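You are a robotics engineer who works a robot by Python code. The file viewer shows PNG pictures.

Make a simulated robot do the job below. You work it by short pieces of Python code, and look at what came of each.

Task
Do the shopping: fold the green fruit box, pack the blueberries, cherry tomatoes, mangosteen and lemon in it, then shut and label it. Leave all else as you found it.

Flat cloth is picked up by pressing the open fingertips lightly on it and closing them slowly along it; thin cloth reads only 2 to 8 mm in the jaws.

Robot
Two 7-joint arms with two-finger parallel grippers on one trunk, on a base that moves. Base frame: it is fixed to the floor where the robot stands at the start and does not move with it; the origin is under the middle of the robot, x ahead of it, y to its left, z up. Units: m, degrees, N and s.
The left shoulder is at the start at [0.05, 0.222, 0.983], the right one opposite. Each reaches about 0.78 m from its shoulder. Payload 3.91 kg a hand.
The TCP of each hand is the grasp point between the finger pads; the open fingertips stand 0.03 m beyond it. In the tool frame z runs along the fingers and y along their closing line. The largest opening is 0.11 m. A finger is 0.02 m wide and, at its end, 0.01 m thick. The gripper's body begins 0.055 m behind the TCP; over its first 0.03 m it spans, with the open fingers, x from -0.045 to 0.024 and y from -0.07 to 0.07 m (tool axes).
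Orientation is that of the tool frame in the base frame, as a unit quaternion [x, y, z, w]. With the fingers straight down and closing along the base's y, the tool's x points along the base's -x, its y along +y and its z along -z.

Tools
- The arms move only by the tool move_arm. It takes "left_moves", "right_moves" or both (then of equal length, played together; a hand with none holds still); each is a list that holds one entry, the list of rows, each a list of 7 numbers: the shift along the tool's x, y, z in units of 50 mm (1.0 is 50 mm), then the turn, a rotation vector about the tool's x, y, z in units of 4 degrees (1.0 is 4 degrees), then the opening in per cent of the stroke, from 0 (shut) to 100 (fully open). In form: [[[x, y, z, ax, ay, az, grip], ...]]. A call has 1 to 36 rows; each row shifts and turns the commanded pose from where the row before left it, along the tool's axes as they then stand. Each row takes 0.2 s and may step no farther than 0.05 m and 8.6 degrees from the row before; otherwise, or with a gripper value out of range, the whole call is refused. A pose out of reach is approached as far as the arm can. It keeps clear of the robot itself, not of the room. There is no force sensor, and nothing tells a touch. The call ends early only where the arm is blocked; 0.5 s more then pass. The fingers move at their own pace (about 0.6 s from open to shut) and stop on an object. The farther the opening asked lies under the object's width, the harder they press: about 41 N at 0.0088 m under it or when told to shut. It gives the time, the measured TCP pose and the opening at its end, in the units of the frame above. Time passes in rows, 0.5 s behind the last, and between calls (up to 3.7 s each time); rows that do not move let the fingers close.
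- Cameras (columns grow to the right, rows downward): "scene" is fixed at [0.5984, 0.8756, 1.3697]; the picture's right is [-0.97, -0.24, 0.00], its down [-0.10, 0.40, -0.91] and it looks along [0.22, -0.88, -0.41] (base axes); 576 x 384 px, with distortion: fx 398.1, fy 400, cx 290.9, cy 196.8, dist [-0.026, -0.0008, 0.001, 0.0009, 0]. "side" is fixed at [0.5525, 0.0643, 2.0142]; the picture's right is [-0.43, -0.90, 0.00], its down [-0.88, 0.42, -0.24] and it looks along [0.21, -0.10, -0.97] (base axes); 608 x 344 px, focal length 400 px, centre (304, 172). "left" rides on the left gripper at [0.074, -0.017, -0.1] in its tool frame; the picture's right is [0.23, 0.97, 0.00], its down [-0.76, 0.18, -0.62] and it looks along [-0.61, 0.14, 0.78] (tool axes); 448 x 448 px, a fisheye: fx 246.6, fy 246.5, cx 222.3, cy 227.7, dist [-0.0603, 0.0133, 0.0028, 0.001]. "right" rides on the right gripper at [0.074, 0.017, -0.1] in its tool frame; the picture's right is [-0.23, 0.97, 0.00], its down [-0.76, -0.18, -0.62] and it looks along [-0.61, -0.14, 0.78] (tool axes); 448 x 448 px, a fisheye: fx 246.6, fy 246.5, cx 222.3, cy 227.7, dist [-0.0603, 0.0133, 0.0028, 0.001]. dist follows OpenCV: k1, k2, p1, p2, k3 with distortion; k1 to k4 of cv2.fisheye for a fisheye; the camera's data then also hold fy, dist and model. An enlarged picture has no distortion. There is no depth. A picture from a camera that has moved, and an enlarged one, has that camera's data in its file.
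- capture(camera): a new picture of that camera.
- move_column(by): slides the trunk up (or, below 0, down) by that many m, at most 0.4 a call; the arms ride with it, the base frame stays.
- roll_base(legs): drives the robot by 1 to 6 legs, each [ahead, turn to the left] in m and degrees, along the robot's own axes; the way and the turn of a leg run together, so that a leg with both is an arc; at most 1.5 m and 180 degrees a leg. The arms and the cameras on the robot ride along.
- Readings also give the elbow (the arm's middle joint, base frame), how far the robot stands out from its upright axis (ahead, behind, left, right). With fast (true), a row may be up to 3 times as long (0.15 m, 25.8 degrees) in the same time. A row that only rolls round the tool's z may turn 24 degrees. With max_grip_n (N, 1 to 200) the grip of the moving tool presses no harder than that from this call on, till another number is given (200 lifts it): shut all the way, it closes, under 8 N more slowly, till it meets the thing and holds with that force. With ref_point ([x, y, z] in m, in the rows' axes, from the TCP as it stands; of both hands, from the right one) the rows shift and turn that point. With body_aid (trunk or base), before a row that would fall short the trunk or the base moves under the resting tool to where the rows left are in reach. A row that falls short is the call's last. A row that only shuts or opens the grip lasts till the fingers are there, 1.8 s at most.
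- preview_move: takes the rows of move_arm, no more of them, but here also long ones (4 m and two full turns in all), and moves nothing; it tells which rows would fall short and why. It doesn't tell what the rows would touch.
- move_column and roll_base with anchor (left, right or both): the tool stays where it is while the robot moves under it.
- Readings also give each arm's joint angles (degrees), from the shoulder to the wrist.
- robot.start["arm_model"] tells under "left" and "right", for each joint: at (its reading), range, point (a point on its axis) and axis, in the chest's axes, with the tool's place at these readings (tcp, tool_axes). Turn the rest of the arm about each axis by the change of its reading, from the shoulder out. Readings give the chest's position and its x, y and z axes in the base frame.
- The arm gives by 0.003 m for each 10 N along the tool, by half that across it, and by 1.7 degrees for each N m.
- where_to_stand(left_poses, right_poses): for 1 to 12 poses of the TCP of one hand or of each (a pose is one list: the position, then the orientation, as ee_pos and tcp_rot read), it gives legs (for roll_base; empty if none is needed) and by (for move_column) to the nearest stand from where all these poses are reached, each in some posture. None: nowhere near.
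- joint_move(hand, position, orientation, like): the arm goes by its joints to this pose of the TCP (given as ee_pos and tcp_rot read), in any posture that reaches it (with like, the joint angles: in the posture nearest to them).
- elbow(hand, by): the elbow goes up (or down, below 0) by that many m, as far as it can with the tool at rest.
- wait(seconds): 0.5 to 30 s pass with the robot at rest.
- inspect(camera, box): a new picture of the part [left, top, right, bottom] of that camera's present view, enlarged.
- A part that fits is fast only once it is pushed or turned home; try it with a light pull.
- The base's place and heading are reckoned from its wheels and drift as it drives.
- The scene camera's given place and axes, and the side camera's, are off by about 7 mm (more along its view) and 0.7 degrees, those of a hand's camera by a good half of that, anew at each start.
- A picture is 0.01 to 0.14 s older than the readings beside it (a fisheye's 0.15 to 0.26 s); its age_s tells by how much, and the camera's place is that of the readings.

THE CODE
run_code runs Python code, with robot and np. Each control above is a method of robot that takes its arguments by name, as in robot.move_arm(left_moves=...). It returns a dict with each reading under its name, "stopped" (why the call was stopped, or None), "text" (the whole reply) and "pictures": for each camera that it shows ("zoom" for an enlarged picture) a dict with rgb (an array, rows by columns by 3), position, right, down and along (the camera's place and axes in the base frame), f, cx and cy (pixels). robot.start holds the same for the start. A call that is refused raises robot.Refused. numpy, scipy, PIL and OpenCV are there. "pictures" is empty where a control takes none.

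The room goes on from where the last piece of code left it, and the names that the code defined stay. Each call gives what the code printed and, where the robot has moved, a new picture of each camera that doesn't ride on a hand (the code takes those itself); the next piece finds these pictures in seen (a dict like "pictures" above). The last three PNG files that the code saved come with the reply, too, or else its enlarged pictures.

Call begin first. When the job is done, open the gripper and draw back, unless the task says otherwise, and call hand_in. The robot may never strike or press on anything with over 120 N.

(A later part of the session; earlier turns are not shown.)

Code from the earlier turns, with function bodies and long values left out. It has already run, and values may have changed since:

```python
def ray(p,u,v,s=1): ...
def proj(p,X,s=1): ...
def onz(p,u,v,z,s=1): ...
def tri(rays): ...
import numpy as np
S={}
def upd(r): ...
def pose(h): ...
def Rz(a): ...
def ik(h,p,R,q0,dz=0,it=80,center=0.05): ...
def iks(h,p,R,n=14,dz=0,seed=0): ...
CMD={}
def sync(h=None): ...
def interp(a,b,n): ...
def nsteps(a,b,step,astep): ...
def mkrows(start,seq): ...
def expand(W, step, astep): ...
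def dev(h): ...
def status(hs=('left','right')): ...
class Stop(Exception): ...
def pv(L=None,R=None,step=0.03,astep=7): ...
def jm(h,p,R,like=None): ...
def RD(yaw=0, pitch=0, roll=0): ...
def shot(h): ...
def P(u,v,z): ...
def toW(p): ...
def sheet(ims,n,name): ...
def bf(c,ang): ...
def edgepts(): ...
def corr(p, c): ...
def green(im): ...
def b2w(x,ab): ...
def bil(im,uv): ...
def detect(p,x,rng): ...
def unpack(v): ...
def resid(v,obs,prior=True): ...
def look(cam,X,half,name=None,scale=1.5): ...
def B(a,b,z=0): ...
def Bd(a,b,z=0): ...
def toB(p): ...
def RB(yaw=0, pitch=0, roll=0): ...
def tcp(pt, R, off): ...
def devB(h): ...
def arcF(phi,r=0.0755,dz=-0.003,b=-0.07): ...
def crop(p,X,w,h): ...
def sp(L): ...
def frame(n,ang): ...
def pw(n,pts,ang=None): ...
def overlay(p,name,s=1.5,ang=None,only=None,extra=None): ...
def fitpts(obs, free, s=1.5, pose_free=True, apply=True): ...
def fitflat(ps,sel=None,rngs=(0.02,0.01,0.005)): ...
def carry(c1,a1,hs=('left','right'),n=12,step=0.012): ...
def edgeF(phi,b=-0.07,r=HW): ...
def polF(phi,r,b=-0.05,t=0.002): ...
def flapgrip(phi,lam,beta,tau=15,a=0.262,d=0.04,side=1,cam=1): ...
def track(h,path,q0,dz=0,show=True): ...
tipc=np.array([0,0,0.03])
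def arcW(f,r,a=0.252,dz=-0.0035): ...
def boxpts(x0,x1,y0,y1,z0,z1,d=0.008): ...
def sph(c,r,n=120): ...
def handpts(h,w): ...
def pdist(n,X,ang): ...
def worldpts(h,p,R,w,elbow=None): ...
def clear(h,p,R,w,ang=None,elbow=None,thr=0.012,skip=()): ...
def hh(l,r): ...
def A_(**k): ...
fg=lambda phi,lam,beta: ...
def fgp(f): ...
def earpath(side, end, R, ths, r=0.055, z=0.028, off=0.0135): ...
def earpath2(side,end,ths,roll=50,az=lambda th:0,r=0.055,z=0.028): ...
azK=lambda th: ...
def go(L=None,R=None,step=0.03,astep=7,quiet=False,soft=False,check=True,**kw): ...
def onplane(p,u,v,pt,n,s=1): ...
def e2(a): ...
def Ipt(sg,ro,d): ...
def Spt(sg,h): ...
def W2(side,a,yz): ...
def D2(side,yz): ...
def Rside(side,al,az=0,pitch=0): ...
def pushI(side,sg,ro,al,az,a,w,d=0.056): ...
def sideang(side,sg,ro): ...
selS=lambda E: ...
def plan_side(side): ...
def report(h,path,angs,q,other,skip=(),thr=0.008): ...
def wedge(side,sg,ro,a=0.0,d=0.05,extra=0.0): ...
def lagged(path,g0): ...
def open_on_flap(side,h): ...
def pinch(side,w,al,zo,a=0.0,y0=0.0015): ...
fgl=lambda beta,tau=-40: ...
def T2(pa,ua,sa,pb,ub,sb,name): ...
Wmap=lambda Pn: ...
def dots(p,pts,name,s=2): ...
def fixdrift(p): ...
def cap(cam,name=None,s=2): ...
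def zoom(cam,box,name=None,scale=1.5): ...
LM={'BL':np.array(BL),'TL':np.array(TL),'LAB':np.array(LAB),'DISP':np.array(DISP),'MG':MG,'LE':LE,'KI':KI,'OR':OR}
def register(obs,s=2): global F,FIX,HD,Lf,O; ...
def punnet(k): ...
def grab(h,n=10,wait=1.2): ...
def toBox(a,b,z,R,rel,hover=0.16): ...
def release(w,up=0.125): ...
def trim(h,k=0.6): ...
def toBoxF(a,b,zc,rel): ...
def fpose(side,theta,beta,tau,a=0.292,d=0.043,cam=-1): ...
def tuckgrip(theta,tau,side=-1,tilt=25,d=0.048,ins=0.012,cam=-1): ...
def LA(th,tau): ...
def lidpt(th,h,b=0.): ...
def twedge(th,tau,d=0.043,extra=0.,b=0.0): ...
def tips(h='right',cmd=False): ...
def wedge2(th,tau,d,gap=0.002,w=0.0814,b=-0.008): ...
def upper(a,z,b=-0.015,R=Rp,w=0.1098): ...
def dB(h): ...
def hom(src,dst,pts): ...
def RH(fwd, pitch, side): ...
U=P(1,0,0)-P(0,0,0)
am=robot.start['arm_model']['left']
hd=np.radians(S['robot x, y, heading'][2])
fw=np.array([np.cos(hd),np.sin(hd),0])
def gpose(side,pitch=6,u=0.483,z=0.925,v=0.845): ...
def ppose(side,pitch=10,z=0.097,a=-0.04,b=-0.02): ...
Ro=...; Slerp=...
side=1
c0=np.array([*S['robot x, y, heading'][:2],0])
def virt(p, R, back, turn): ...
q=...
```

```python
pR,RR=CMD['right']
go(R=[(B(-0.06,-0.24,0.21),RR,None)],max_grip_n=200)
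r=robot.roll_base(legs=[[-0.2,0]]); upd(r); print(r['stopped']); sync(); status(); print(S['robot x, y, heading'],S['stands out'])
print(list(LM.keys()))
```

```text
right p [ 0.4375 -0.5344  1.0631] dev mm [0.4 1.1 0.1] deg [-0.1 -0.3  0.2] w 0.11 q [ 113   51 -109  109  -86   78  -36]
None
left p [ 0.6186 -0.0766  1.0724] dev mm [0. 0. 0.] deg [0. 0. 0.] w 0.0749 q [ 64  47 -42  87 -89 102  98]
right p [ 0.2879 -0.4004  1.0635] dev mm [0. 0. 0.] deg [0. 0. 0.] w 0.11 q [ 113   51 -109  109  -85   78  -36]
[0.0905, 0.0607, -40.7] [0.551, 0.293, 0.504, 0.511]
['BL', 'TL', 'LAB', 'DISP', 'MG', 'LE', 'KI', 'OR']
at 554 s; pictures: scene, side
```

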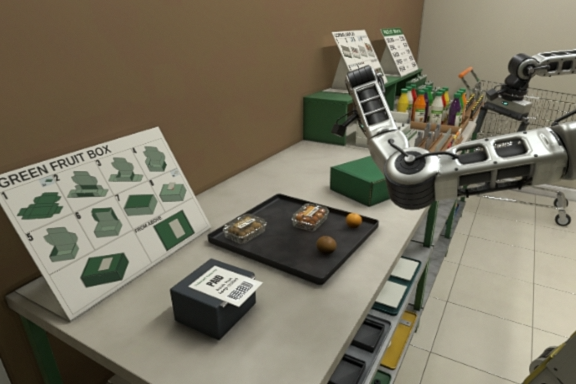

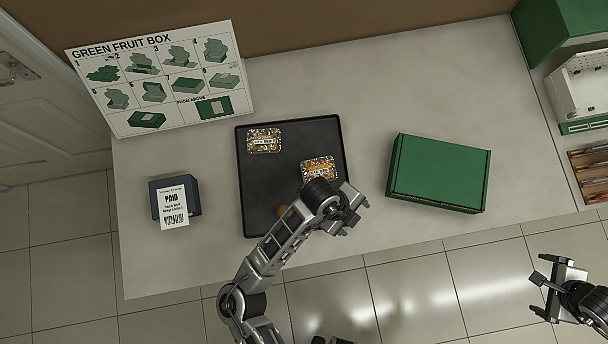

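```python
q=np.array([21,98,-120,85,-69,-88,105.])
for u,z in [(0.483,0.925),(0.42,0.931),(0.42,1.0),(0.42,1.10)]:
    p,R=gpose(side,6,u,z); q,e,m,Pj=ik('left',p,R,q); print(u,z,np.round(q).astype(int),'%.4f'%e,round(m),[np.round(toW(x),2).tolist() for x in (Pj[1],Pj[3],Pj[5])])
jm('left',p,R,like=[float(x) for x in q]); status()
```

```text
0.483 0.925 [ 16  91 -78  79 -67 -54  89] 0.0000 56 [[-0.02, 0.56, 1.2], [0.11, 0.83, 1.19], [0.26, 0.85, 0.95]]
0.42 0.931 [  5  98 -79  91 -64 -67  89] 0.0000 48 [[-0.02, 0.56, 1.2], [0.11, 0.83, 1.23], [0.2, 0.85, 0.95]]
0.42 1.0 [ 10 110 -81 101 -63 -63  90] 0.0000 37 [[-0.02, 0.56, 1.2], [0.09, 0.83, 1.29], [0.2, 0.85, 1.02]]
0.42 1.1 [ 24 126 -82 110 -66 -49  93] 0.0000 21 [[-0.02, 0.56, 1.2], [0.03, 0.82, 1.35], [0.2, 0.85, 1.12]]
left p [0.7417 0.3548 1.1035] dev mm [ 0.  -0.4  0.4] deg [ 0.2 -0.  -0.1] w 0.0749 q [ 27 127 -83 110 -67 -47  92]
left p [0.7417 0.3548 1.1035] dev mm [ 0.  -0.4  0.4] deg [ 0.2 -0.  -0.1] w 0.0749 q [ 27 127 -83 110 -67 -47  92]
right p [ 0.2878 -0.4001  1.0633] dev mm [-0.1  0.3 -0.2] deg [-0.1 -0.   0.1] w 0.11 q [ 113   51 -109  109  -85   78  -36]
at 558 s; pictures: scene, side
```

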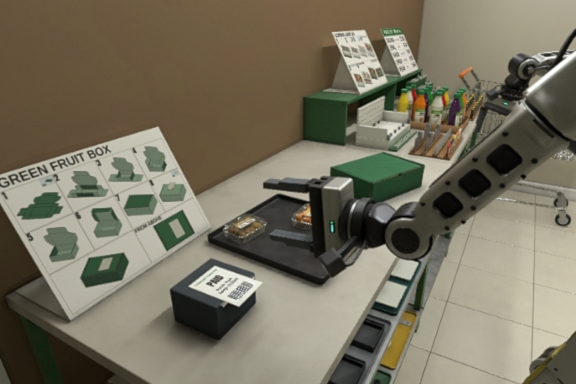

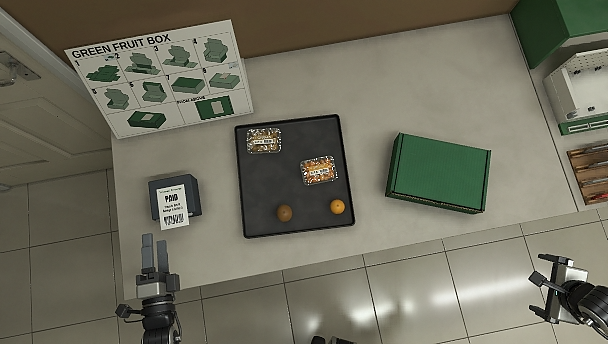

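```python
p,R=gpose(side,6,0.43,1.04); go(L=[(p,R,0.05/.0011)]); robot.wait(seconds=0.5); LA1=cap('left'); dots(LA1,LM['LAB'],'a.png',2)
p,R=gpose(side,6,0.43,0.975); go(L=[(p,R,None)]); robot.wait(seconds=0.5); LA2=cap('left'); dots(LA2,LM['LAB'],'b.png',2)
print(np.round([toW(x) for x in LM['LAB']],4))
```

```text
left p [0.7508 0.351  1.0425] dev mm [-0.5 -1.5 -0.6] deg [ 0.2 -0.1 -0.2] w 0.0494 q [ 27 116 -87 104 -66 -52  88]
left p [0.752  0.3544 0.9782] dev mm [0.7 1.9 0.1] deg [ 0.2 -0.  -0.1] w 0.0494 q [ 26 105 -92  96 -67 -58  87]
[[0.5768 0.885  0.9253]
 [0.5782 0.8093 0.9252]
 [0.4646 0.8072 0.925 ]
 [0.4628 0.8828 0.9252]]
at 562 s; pictures: scene, side, a.png, b.png
```

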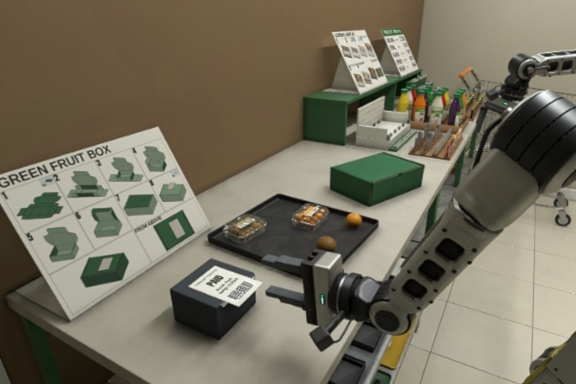

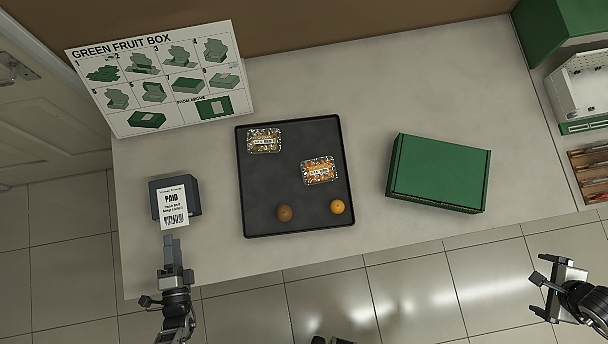

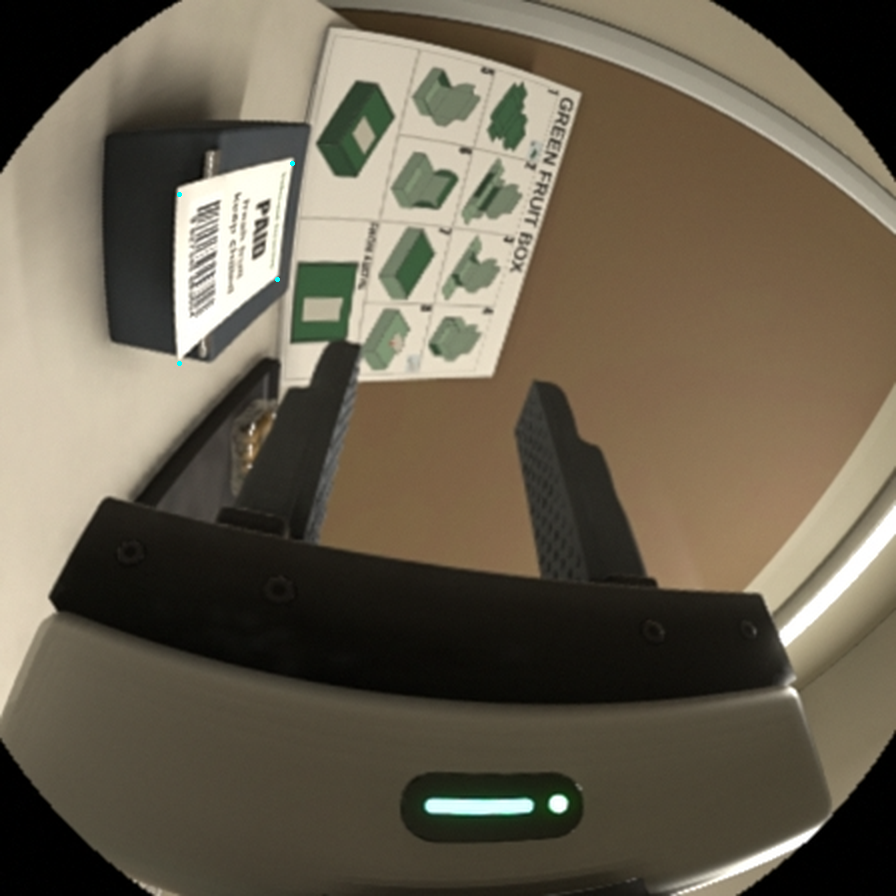

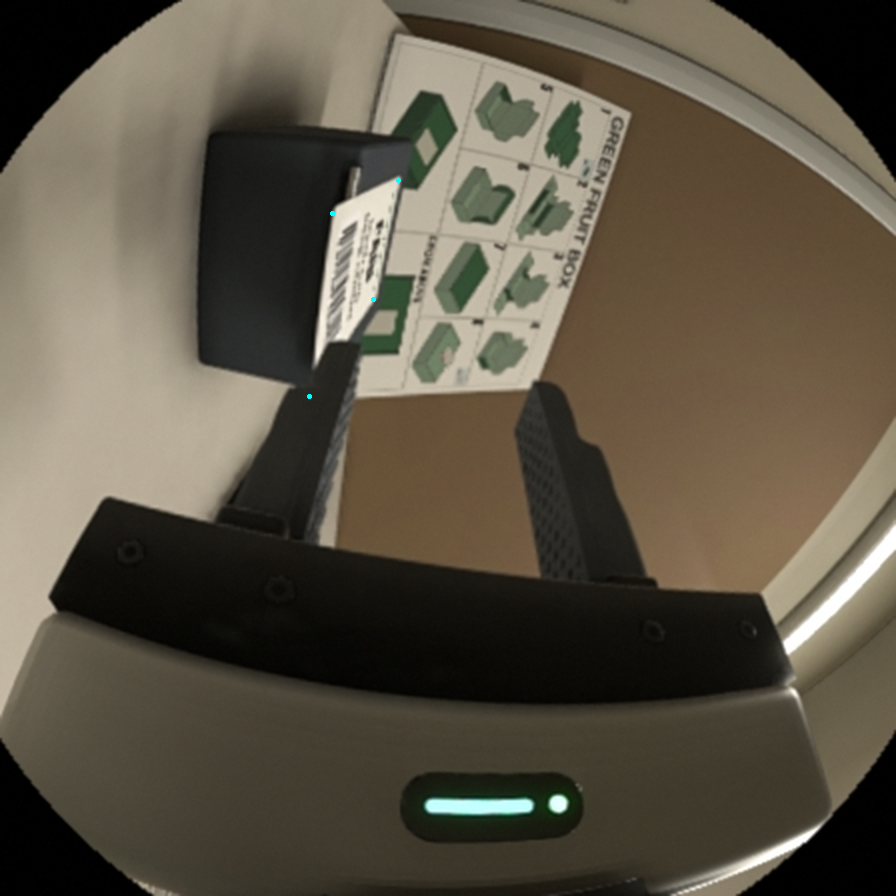

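```python
from scipy.optimize import least_squares
LAB0=np.array(LM['LAB']); c_=LAB0.mean(0)
ob=[(LA1,0,(293,158)),(LA1,1,(277,277)),(LA1,2,(179,359)),(LA1,3,(178,188)),(LA2,0,(398,176)),(LA2,1,(374,297)),(LA2,3,(332,208))]
def lab(x): return c_+x[:3]+(LAB0-c_)@Rz(x[3]).T
def res(x): L_=lab(x); return np.concatenate([proj(p,L_[i])[0]*2-np.array(uv) for p,i,uv in ob])
s_=least_squares(res,np.zeros(4)); print(np.round(s_.x,4),np.round(s_.fun,1)); LABn=lab(s_.x); print(np.round([toW(x) for x in LABn],4))
z=zoom('left',[130,60,230,210],'z.png',2)
```

```text
[-0.      0.0024  0.0002  0.1432] [-0.8  1.7  0.  -1.  -0.8  0.3  0.2  1.2  0.6 -0.   0.  -0.9  0.6 -1.1]
[[0.576  0.8875 0.9255]
 [0.5776 0.8118 0.9254]
 [0.464  0.8094 0.9252]
 [0.462  0.885  0.9254]]
at 562 s; pictures: z.png
```

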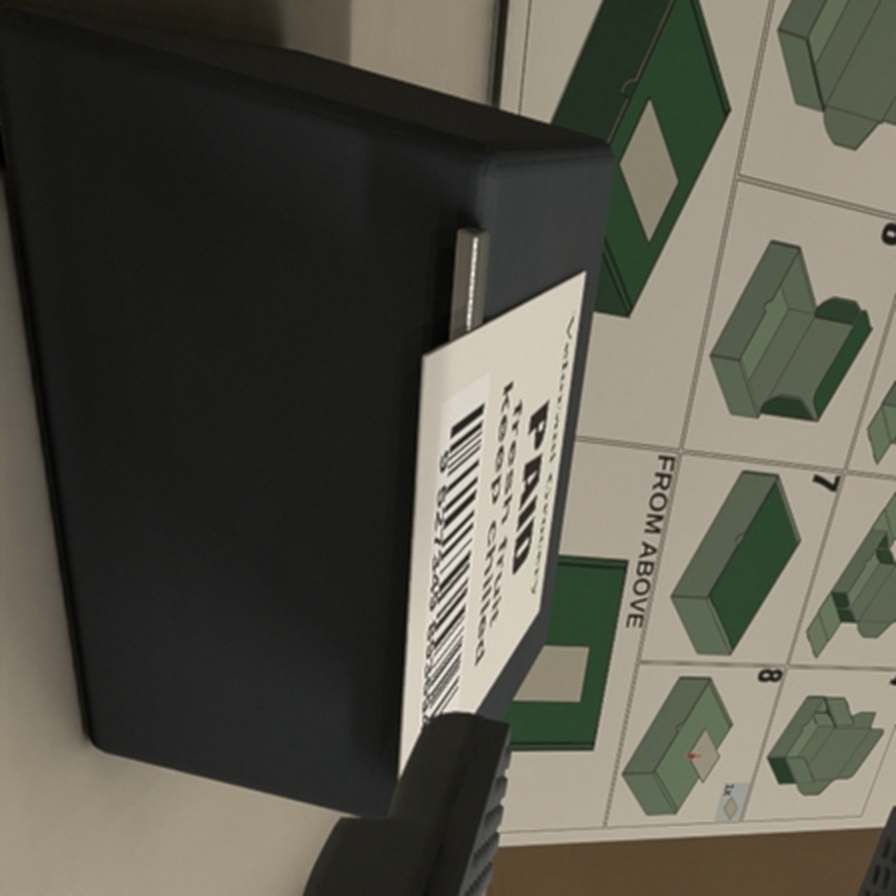

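```python
pL,RL=pose('left')
pts=[pL+RL@np.array([x,y,z]) for x in (0.024,) for y in (-0.07,0.07) for z in (-0.055,-0.085,-0.115)]
pts+= [pL+RL@np.array([0.01,y,0.03]) for y in (-0.025,0.025,-0.035,0.035)]+[pL+RL@np.array([0.074,-0.017,-0.1])]
z=zoom('scene',[255,225,435,360]); dots(z,np.array(pts),'z.png',1.6); print(np.round(RL[:,1],2))
```

```text
[ 0.1  -0.03  0.99]
at 562 s; pictures: z.png
```

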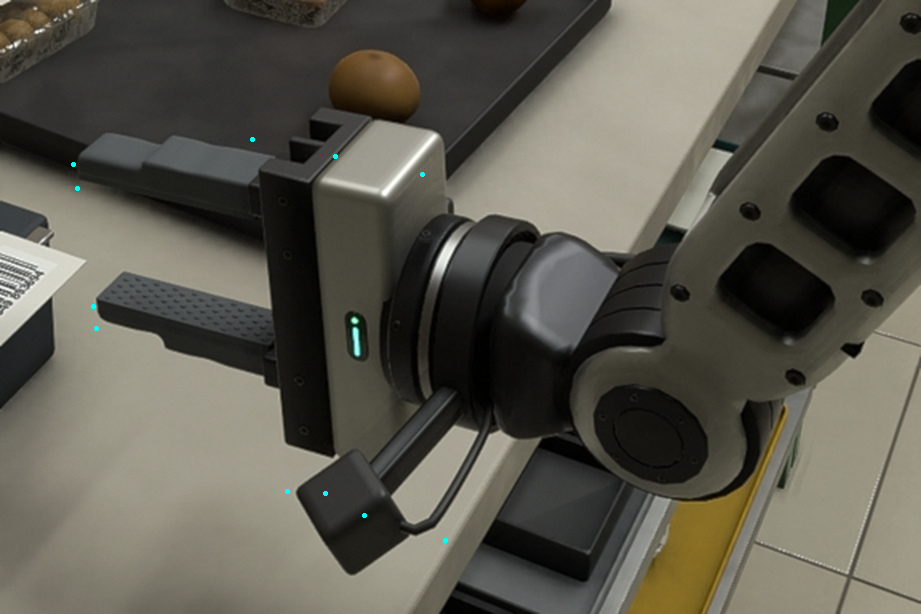

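```python
near=(LABn[2]+LABn[3])/2; far=(LABn[0]+LABn[1])/2; dl=far-near; dl[2]=0; dl/=np.linalg.norm(dl); near[2]=0.9250
Rg=RH(dl,1,side)
def lg(s,dz=0): return tcp(near+dl*s+np.array([0,0,dz]),Rg,tipc)
go(L=[(lg(-0.03,0.02),Rg,0.03/.0011),(lg(-0.025,0.0),Rg,None)],step=0.012,astep=3); trim('left')
go(L=[(lg(0.018),Rg,None)],step=0.008); trim('left'); robot.wait(seconds=0.5); status()
z=zoom('left',[170,130,290,250],'a.png',1.6); z2=look('scene',near,0.05,'b.png'); z3=look('side',near,0.06,'c.png')
```

```text
left p [0.7608 0.3522 0.9252] dev mm [ 1.7  0.9 -0.3] deg [ 0.1  0.3 -0.1] w 0.0304 q [ 25  92 -94  85 -65 -68  88]
left p [0.7988 0.3413 0.9271] dev mm [-2.   0.8  1.6] deg [-0.2 -0.1 -0.1] w 0.0304 q [ 27  89 -91  78 -66 -61  89]
left p [0.7988 0.3413 0.9271] dev mm [-0.8  0.3  0.6] deg [-0.1 -0.1 -0.1] w 0.0304 q [ 27  89 -91  78 -66 -61  89]
right p [ 0.2878 -0.4001  1.0633] dev mm [-0.1  0.3 -0.2] deg [0.1 0.  0. ] w 0.11 q [ 113   51 -109  109  -85   78  -36]
at 565 s; pictures: scene, side, a.png, b.png, c.png
```

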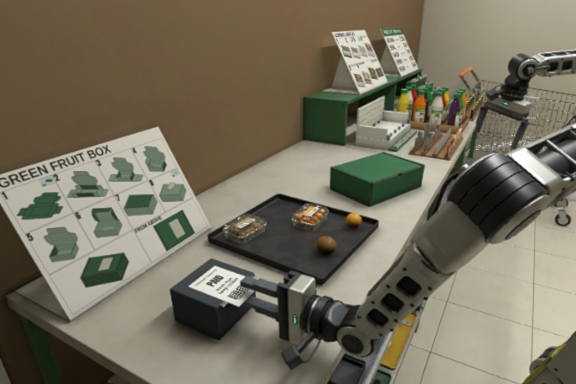

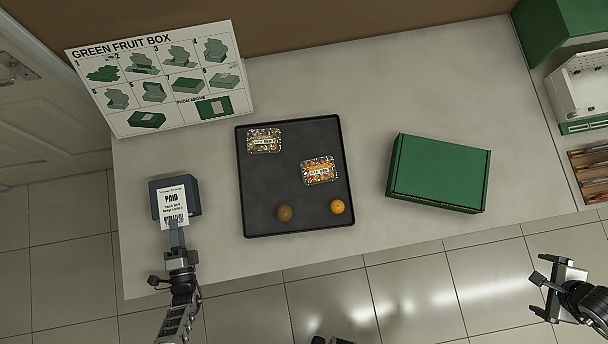

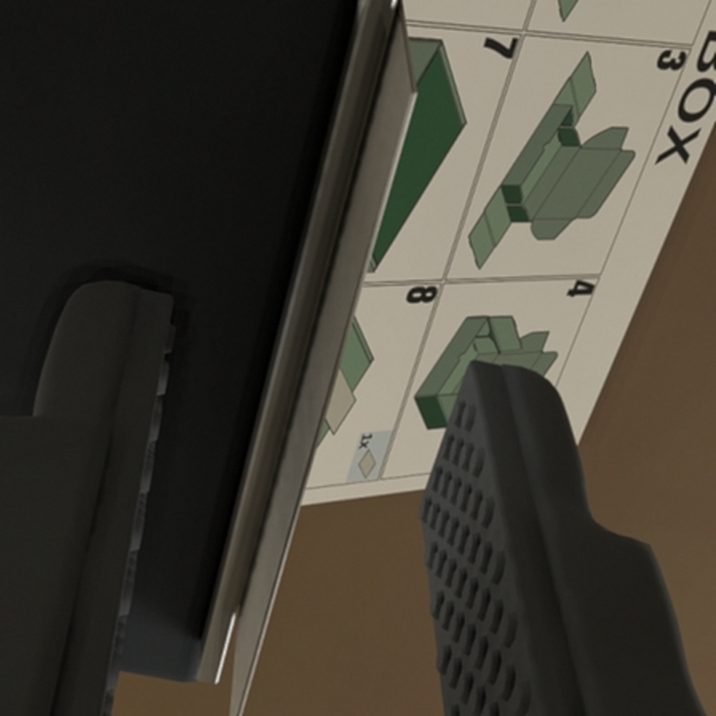

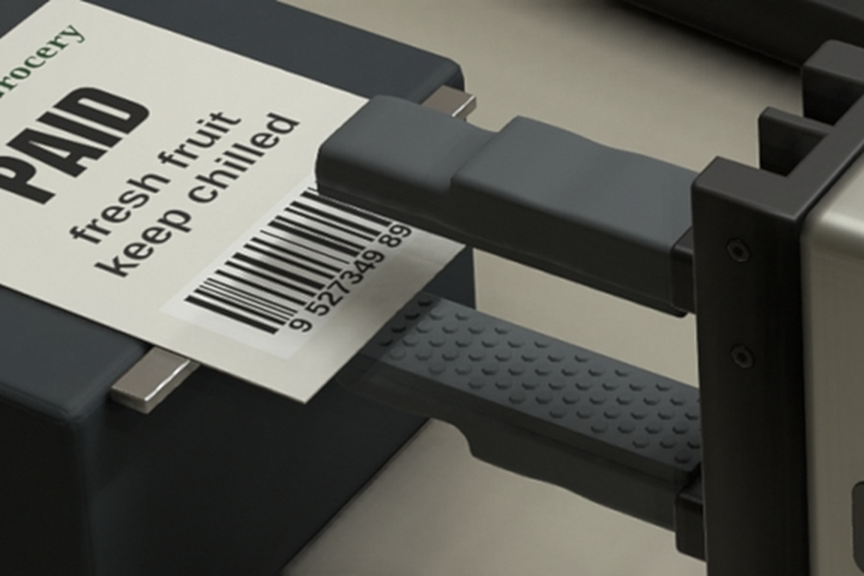

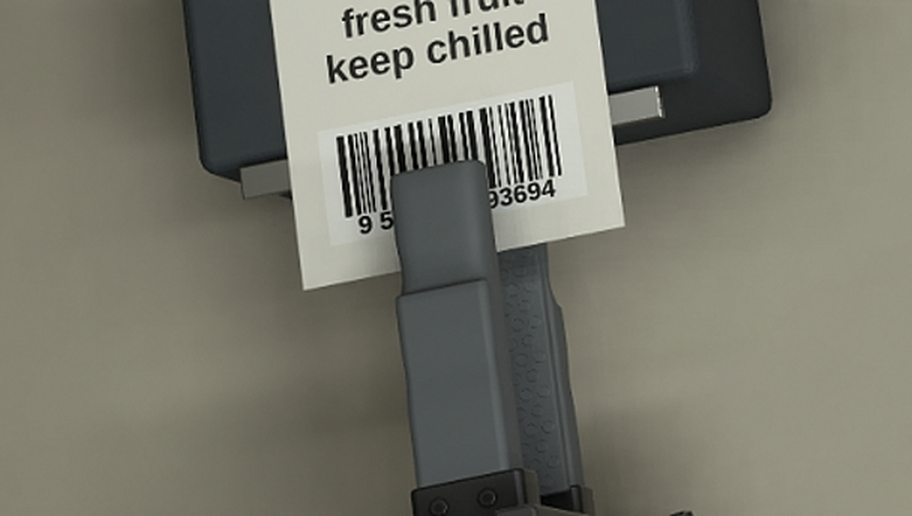

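```python
go(L=[(None,None,0)],max_grip_n=25,quiet=True); robot.wait(seconds=1.0); status()
p0=CMD['left'][0].copy()
for dz in (0.003,0.007,0.012):
    go(L=[(p0+np.array([0,0,dz])-dl*dz*0.3,Rg,None)],step=0.002)
z2=look('scene',near+dl*0.04,0.07,'b.png'); z=cap('left','a.png')
```

```text
left p [0.7987 0.3411 0.9272] dev mm [-0.9  0.1  0.7] deg [-0.2 -0.   0.1] w 0.0 q [ 27  89 -91  78 -66 -61  89]
right p [ 0.2878 -0.4001  1.0633] dev mm [-0.1  0.3 -0.2] deg [0.1 0.  0. ] w 0.11 q [ 113   51 -109  109  -85   78  -36]
left p [0.7996 0.3403 0.929 ] dev mm [ 0.9 -0.9 -0.5] deg [-0.2  0.  -0. ] w 0.0 q [ 27  89 -91  78 -66 -61  89]
left p [0.7987 0.3405 0.9328] dev mm [ 1.2 -1.  -0.7] deg [-0.2  0.  -0. ] w 0.0 q [ 27  90 -91  79 -66 -60  88]
left p [0.7963 0.3416 0.9388] dev mm [ 0.2 -0.3  0.3] deg [-0.2  0.  -0. ] w 0.0 q [ 27  91 -90  80 -66 -60  88]
at 570 s; pictures: scene, side, b.png, a.png
```

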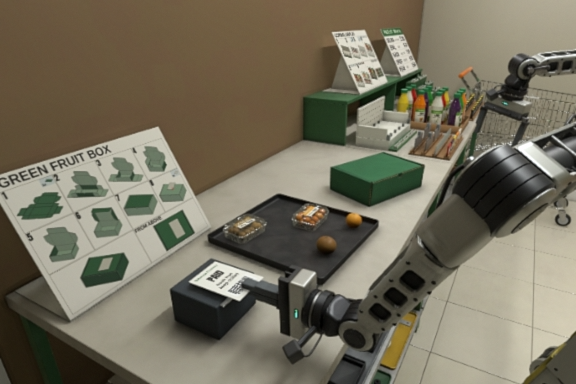

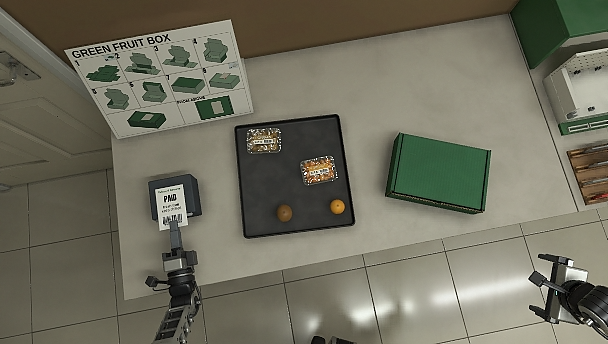

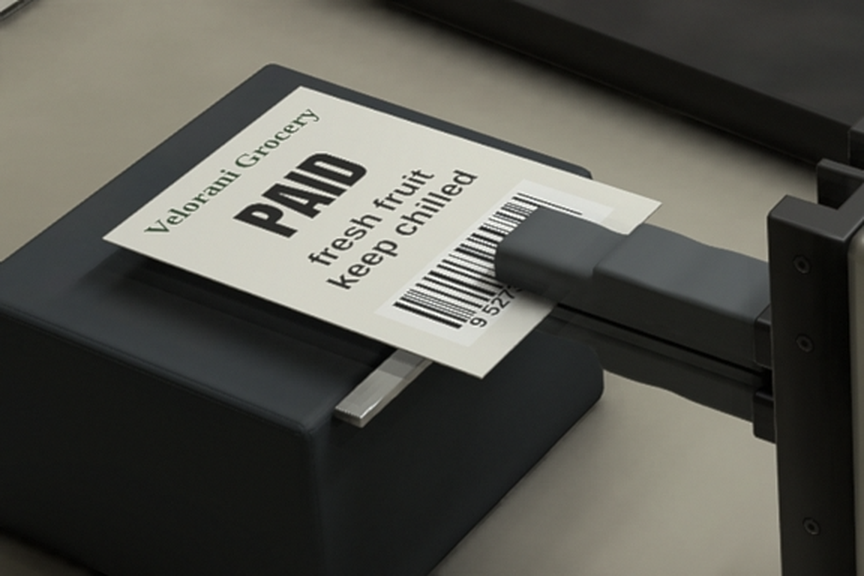

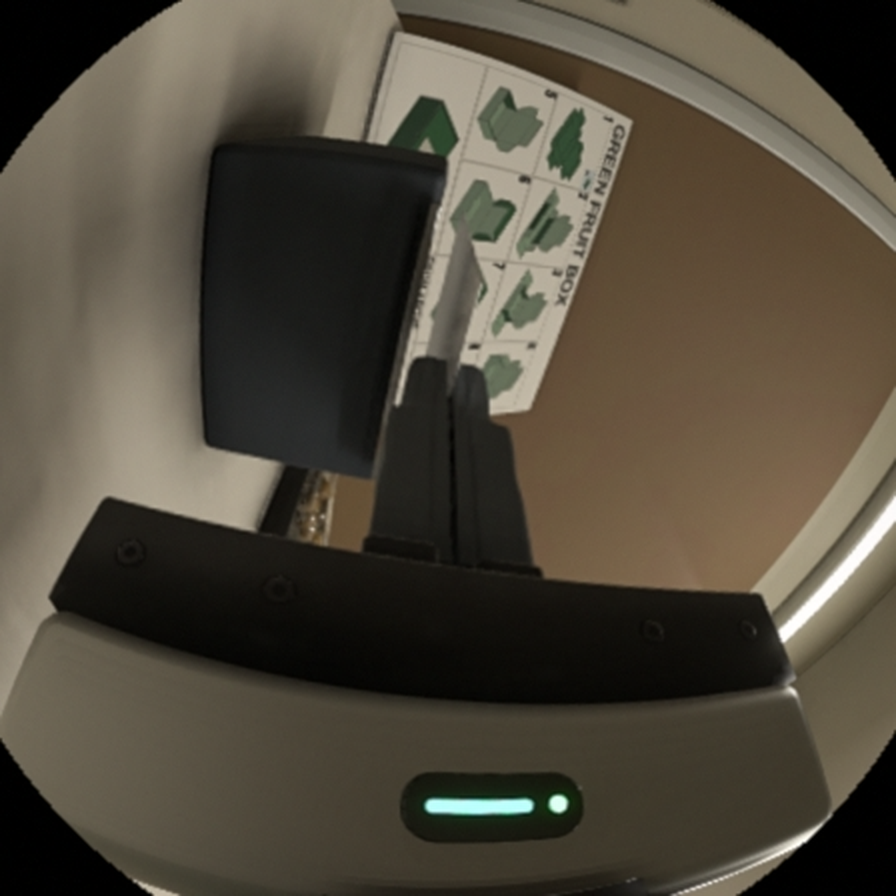

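```python
p0=CMD['left'][0].copy()
pp,Rpp=ppose(side,pitch=8,z=0.135,a=-0.039,b=-0.02)
sl=Slerp([0,1],Ro.from_matrix([Rg,Rpp]))
path=[(p0+np.array([0,0,0.08]),Rg,None)]
for t in (0.25,0.5,0.75,1.0):
    pt=p0*(1-t)+pp*t; pt[2]=1.02; path.append((pt,sl(t).as_matrix(),None))
path.append((pp,Rpp,None))
q=np.array(S['left_joint angles'],float)
for p,R,_ in path:
    q,e,m,Pj=ik('left',p,R,q,center=0.02); print(np.round(toW(p),3),np.round(q).astype(int),'%.4f'%e,round(m),np.round(toW(Pj[3]),2),hh((p,R,0.0,Pj[3]),(*CMD['right'],0.11,np.array(S['right_elbow']))))
go(L=path[:1],step=0.015); go(L=path[1:5],step=0.025,astep=4); status()
```

```text
[0.446 0.847 1.018] [ 26 104 -83  92 -64 -54  86] 0.0000 43 [0.08 0.84 1.25] (0.696, 'arm', 'cam')
[0.439 0.663 1.02 ] [ 27  97 -70 116 -45 -57  49] 0.0000 28 [0.1  0.83 1.22] (0.562, 'wrist', 'cam')
[0.431 0.479 1.02 ] [ 30  69 -59 122 -31 -64  11] 0.0000 22 [0.16 0.78 1.1 ] (0.401, 'body', 'cam')
[0.424 0.295 1.02 ] [ 39  35 -59 108 -29 -68 -12] 0.0000 36 [0.2  0.63 1.01] (0.247, 'wrist', 'cam')
[0.417 0.111 1.02 ] [ 50   4 -63  75 -31 -62 -13] 0.0000 27 [0.19 0.47 1.02] (0.113, 'wrist', 'cam')
[0.417 0.111 0.992] [ 48   3 -63  72 -35 -59 -10] 0.0000 26 [0.19 0.47 1.01] (0.135, 'wrist', 'cam')
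left p [0.7964 0.3432 1.0185] dev mm [0.3 1.3 0. ] deg [-0.2  0.  -0. ] w 0.0 q [ 30 104 -85  92 -65 -53  86]
left p [ 0.5703 -0.3606  1.0199] dev mm [ 2.7 -2.5 -0.1] deg [-0.2  0.2  0.2] w 0.0 q [ 59   7 -75  75 -23 -66  -4]
left p [ 0.5703 -0.3606  1.0199] dev mm [ 2.7 -2.5 -0.1] deg [-0.2  0.2  0.2] w 0.0 q [ 59   7 -75  75 -23 -66  -4]
right p [ 0.2878 -0.4001  1.0632] dev mm [-0.1  0.3 -0.3] deg [-0.1  0.1  0.1] w 0.11 q [ 113   51 -109  109  -85   78  -36]
at 579 s; pictures: scene, side
```

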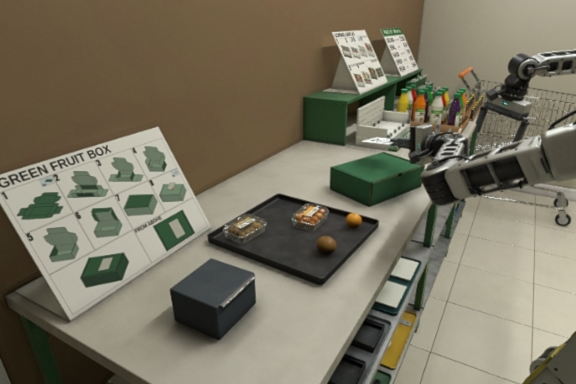

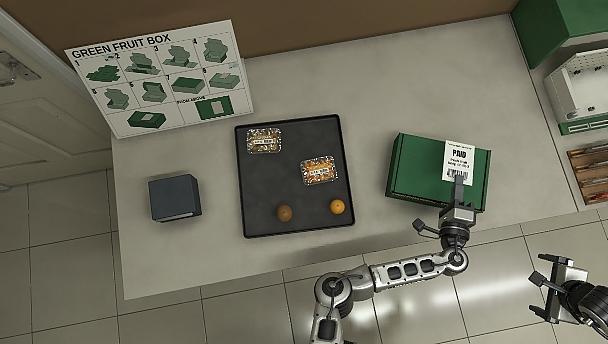

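```python
pp,Rpp=ppose(side,pitch=8,z=0.115,a=-0.039,b=-0.02)
go(L=[(pp,Rpp,None)],step=0.012); trim('left'); trim('left'); robot.wait(seconds=0.5); status()
ps=look('side',B(0,0.0,0.08),0.115,'s.png'); pc=look('scene',B(-0.0,0.0,0.07),0.12,'c.png'); pl=cap('left','l.png',1.5)
```

```text
left p [ 0.57   -0.359   0.9708] dev mm [ 2.4 -0.9 -1.4] deg [-0.1  0.2  0.1] w 0.0 q [ 55   5 -77  68 -29 -62   2]
left p [ 0.57   -0.359   0.9708] dev mm [ 0.4 -0.1 -0.2] deg [-0.   0.1  0. ] w 0.0 q [ 55   5 -77  68 -29 -62   2]
right p [ 0.2878 -0.4002  1.0633] dev mm [-0.1  0.2 -0.2] deg [ 0.  -0.  -0.2] w 0.11 q [ 113   51 -109  109  -85   78  -36]
at 580 s; pictures: scene, side, s.png, c.png, l.png
```

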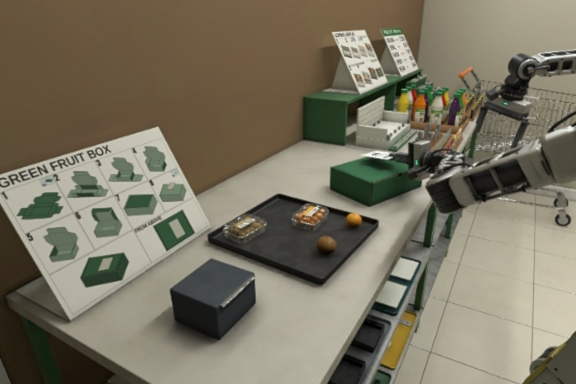

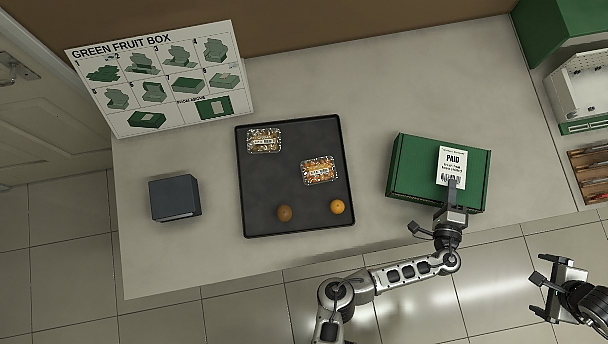

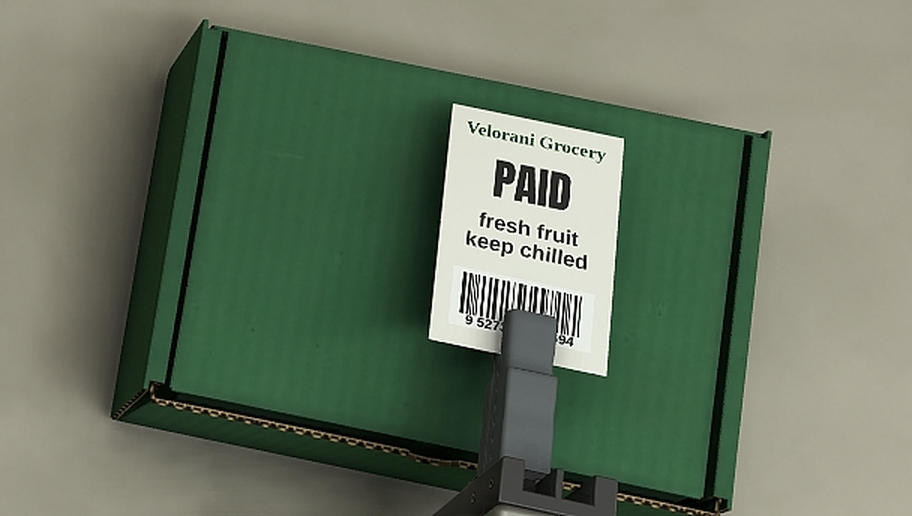

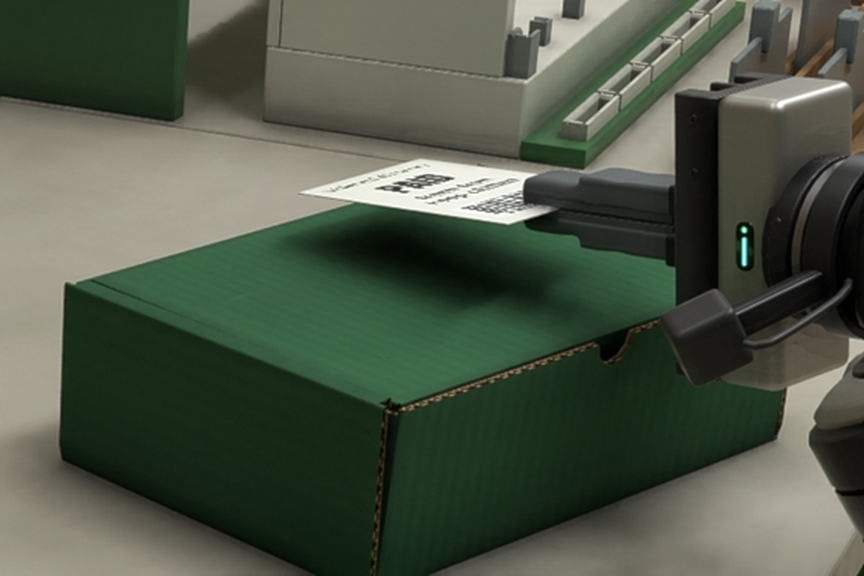

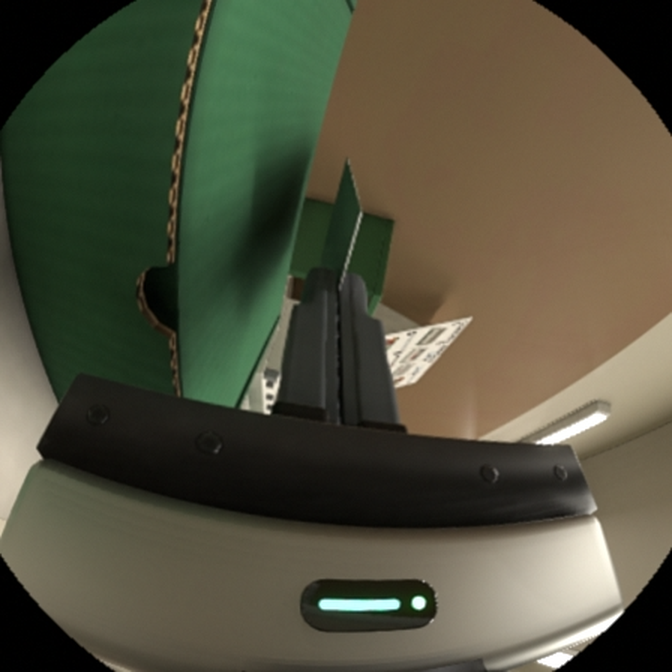

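```python
Z0=0.853
bc=np.array([onz(ps,u,v,Z0+0.0785,s=1.5) for u,v in [(206,21),(772,132),(729,515),(149,399)]]); print(np.round([toB(x) for x in bc],4))
lc=np.array([onz(ps,u,v,Z0+h,s=1.5) for (u,v),h in [((453,104),.1016),((624,139),.1016),((607,376),.1175),((428,339),.1175)]]); print(np.round([toB(x) for x in lc],4))
for us,uc,n in [((453,104),(299,194),'FL'),((624,139),(420,159),'FR'),((428,339),(510,224),'NL'),((206,21),(66,283),'boxBL'),((149,399),(388,408),'boxFL')]:
    X=tri([ray(ps,*us,s=1.5),ray(pc,*uc,s=1.5)]); X=X[0] if isinstance(X,tuple) else X; print(n,np.round(toB(X),4))
def cang(c): 
    c=np.array([toB(x) for x in c]); d=(c[0]+c[1]-c[2]-c[3])/2; e=(c[0]+c[3]-c[1]-c[2])/2
    return c.mean(0),np.degrees(np.arctan2(d[1],d[0])),np.degrees(np.arctan2(-e[0],e[1]))
print(cang(bc),cang(lc))
q=np.array(S['right_joint angles'],float)
for yaw,pi_,ro in [(-90,0,0),(-90,15,10),(-90,20,20),(90,15,15),(180,15,15),(0,15,20),(45,20,25),(90,20,30)]:
    R=RB(yaw,pi_,ro); p=tcp(B(0.035,-0.02,0.08),R,tipc); qq,e,m,Pj=ik('right',p,R,q); print(yaw,pi_,ro,np.round(qq).astype(int),'%.3f'%e,round(m),hh((*CMD['left'],0.02,np.array(S['left_elbow'])),(p,R,0.0,Pj[3])))
```

```text
[[ 0.0854  0.1276  0.0785]
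 [ 0.0885 -0.1307  0.0785]
 [-0.0896 -0.1311  0.0785]
 [-0.0936  0.124   0.0785]]
[[ 0.0615  0.0184  0.1016]
 [ 0.0618 -0.0576  0.1016]
 [-0.0507 -0.0577  0.1175]
 [-0.0512  0.0189  0.1175]]
FL [0.0623 0.0179 0.0996]
FR [ 0.0624 -0.058   0.1003]
NL [-0.0512  0.0184  0.1167]
boxBL [0.0865 0.1277 0.0768]
boxFL [-0.0916  0.125   0.077 ]
(array([-0.0023, -0.0026,  0.0785]), np.float64(0.6575000314855344), np.float64(0.785740868424547)) (array([ 0.0053, -0.0195,  0.1096]), np.float64(-0.08959330902250864), np.float64(0.2944106977823192))
-90 0 0 [  85  -15 -104    6  -74   77  -71] 0.154 4 (0.032, 'fing', 'body')
-90 15 10 [ 83 -13 -97   6 -77  62 -76] 0.087 4 (0.01, 'fing', 'body')
-90 20 20 [ 81 -10 -90   6 -74  57 -85] 0.066 4 (0.005, 'fing', 'body')
90 15 15 [  82  -13 -100    3  -67   64   98] 0.091 1 (0.011, 'fing', 'body')
180 15 15 [ 82 -11 -97   6 -72  61  10] 0.085 4 (0.021, 'fing', 'body')
0 15 20 [  81  -11  -87    3  -75   63 -171] 0.102 1 (0.011, 'body', 'cam')
45 20 25 [  94   11 -121   46  -82   33 -171] 0.223 1 (0.007, 'fing', 'body')
90 20 30 [ 80   0 -94  20 -59  54  91] 0.076 18 (0.008, 'fing', 'body')
at 580 s; pictures: none, as the robot has not moved
```

```python
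fwdL=Rz(0.6)@Bd(1,0); Rpp=RH(fwdL,8,side)
def lp(z,da=0): return tcp(B(-0.045+da,-0.0234,z),Rpp,tipc)
go(L=[(lp(0.105),Rpp,None)],step=0.005); trim('left')
q0=np.array(S['right_joint angles'],float); best=[]
for az in (30,45,60):
  for el in (30,40,50):
    for cam in ('up','right','left'):
        hdir=Rz(az)@Bd(1,0); z=hdir*np.cos(np.radians(el))-np.array([0,0,np.sin(np.radians(el))]); lf=np.cross([0,0,1.],hdir)
        x={'up':np.cross(z,lf),'right':-lf,'left':lf}[cam]; R=np.stack([x,np.cross(z,x),z],1)
        p=tcp(B(0.04,-0.03,0.092),R,tipc); qq,e,m,Pj=ik('right',p,R,q0)
        if e<0.002: print(az,el,cam,round(x[2],2),np.round(qq).astype(int),round(m),hh((lp(0.092),Rpp,0.02,np.array(S['left_elbow'])),(p,R,0.0,Pj[3])),np.round(toW(Pj[3]),2))
```

```text
left p [ 0.5619 -0.3588  0.9618] dev mm [ 1.3 -1.5 -0.4] deg [ 0.  -0.2  0. ] w 0.0 q [ 54   5 -78  68 -31 -64   3]
30 30 up 0.87 [ 74   7 -89  38 -98  17  -1] 30 (0.002, 'fing', 'body') [0.04 0.02 1.12]
30 30 right 0.0 [  81    6 -112   38  -74    9   86] 29 (0.004, 'fing', 'body') [0.05 0.02 1.15]
30 30 left -0.0 [ 76   7 -94  38 -94  15 -90] 30 (0.006, 'body', 'cam') [0.05 0.02 1.13]
30 40 up 0.77 [ 77   1 -87  26 -89  30 -12] 24 (0.004, 'fing', 'body') [0.06 0.05 1.14]
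30 40 right 0.0 [ 79   1 -93  26 -83  29  78] 24 (0.014, 'fing', 'body') [0.06 0.05 1.15]
30 40 left -0.0 [  77    1  -87   26  -90   30 -101] 24 (0.023, 'fing', 'body') [0.06 0.05 1.14]
at 581 s; pictures: scene, side
```

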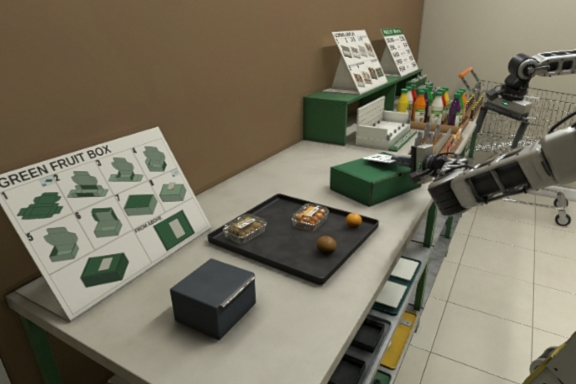

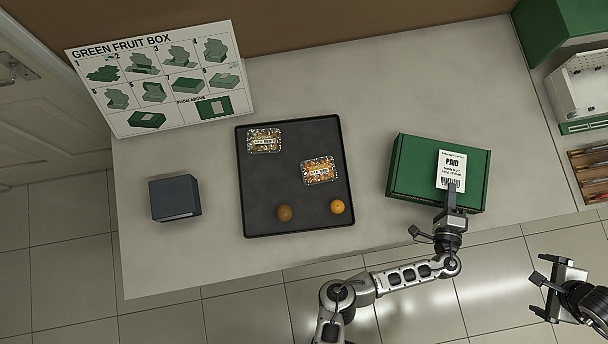

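```python
go(L=[(lp(0.096),Rpp,None)],step=0.003); trim('left'); print(dB('left'))
pL,RL=pose('left'); print(np.round(toB(pL+RL@tipc),4), np.degrees(np.arcsin(RL[2,2])))
robot.wait(seconds=0.5)
ps=look('side',B(0,0.0,0.08),0.115,'s.png'); pc=look('scene',B(-0.0,-0.02,0.08),0.07,'c.png'); pl=zoom('left',[160,70,300,210],'l.png',1.6)
```

```text
left p [ 0.5598 -0.357   0.952 ] dev mm [-0.8  0.3 -1.2] deg [-0.  -0.2  0.1] w 0.0 q [ 53   4 -78  67 -32 -63   4]
[-0.3 -0.1 -0.5]
[-0.0458 -0.0236  0.0949] -7.802808061822783
at 583 s; pictures: scene, side, s.png, c.png, l.png
```

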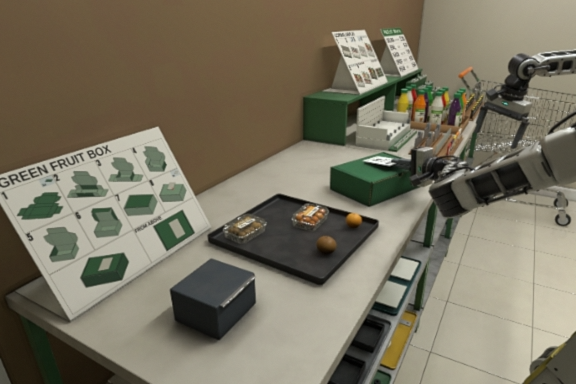

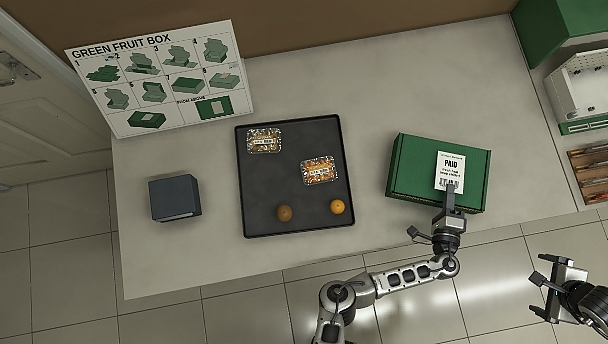

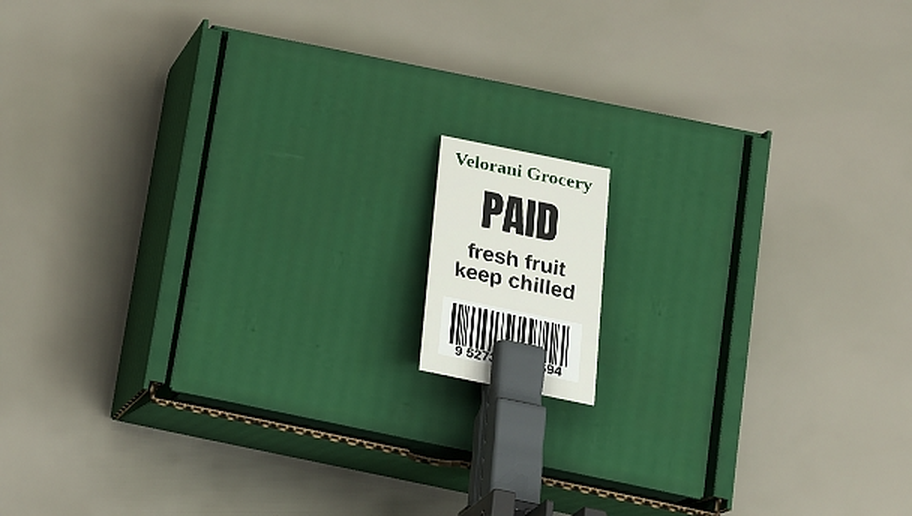

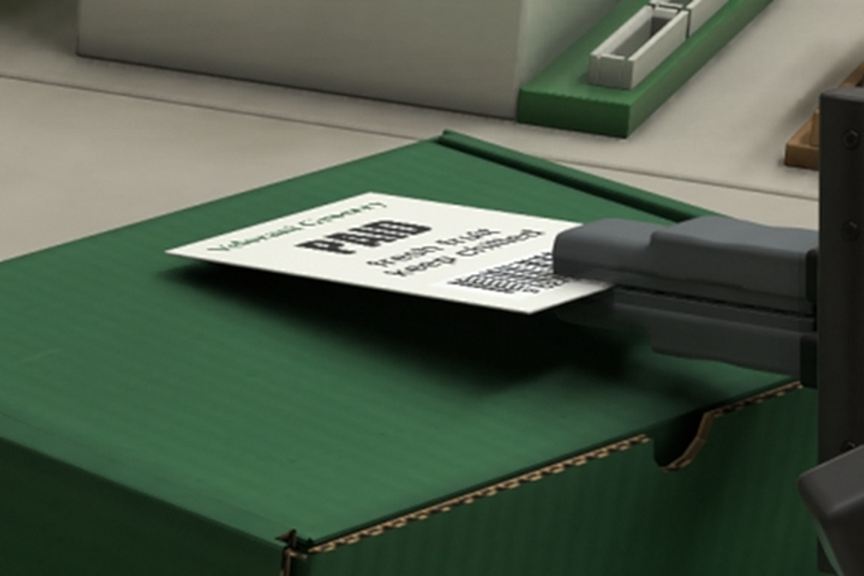

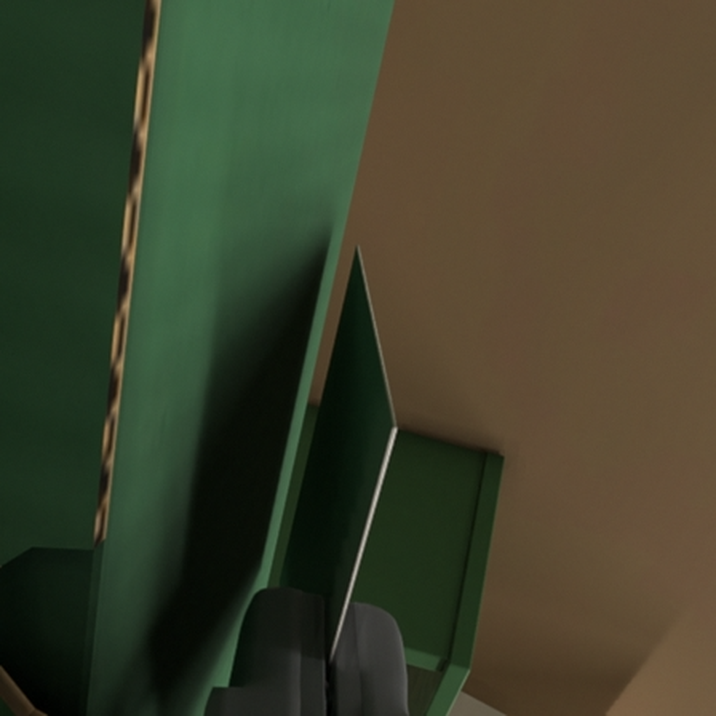

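```python
lc=np.array([onz(ps,u,v,Z0+h,s=1.5) for (u,v),h in [((441,135),.0808),((610,169),.0808),((594,406),.0968),((419,370),.0968)]]); print(np.round([toB(x) for x in lc],4)); print(cang(lc),cang(bc))
go(L=[(lp(0.0915,0.0006),Rpp,None)],step=0.002); robot.wait(seconds=0.5); print(dB('left'))
pL,RL=pose('left'); print(np.round(toB(pL+RL@tipc),4), np.degrees(np.arcsin(RL[2,2])))
pc=look('scene',B(-0.0,-0.02,0.08),0.07,'c.png'); pl=zoom('left',[160,90,300,230],'l.png',1.6)
```

```text
[[ 0.0538  0.0159  0.0808]
 [ 0.0544 -0.0605  0.0808]
 [-0.0592 -0.0613  0.0968]
 [-0.0599  0.0149  0.0968]]
(array([-0.0027, -0.0228,  0.0888]), np.float64(0.4365314545907498), np.float64(0.4647025058832143)) (array([-0.0023, -0.0026,  0.0785]), np.float64(0.6575000314855344), np.float64(0.785740868424547))
left p [ 0.5612 -0.3578  0.9496] dev mm [ 0.1 -0.1  0.9] deg [ 0.1 -0.1 -0.1] w 0.0 q [ 53   4 -78  66 -32 -63   5]
[ 0.2 -0.   0.9]
[-0.0442 -0.0235  0.0925] -7.943293467239192
at 584 s; pictures: scene, side, c.png, l.png
```

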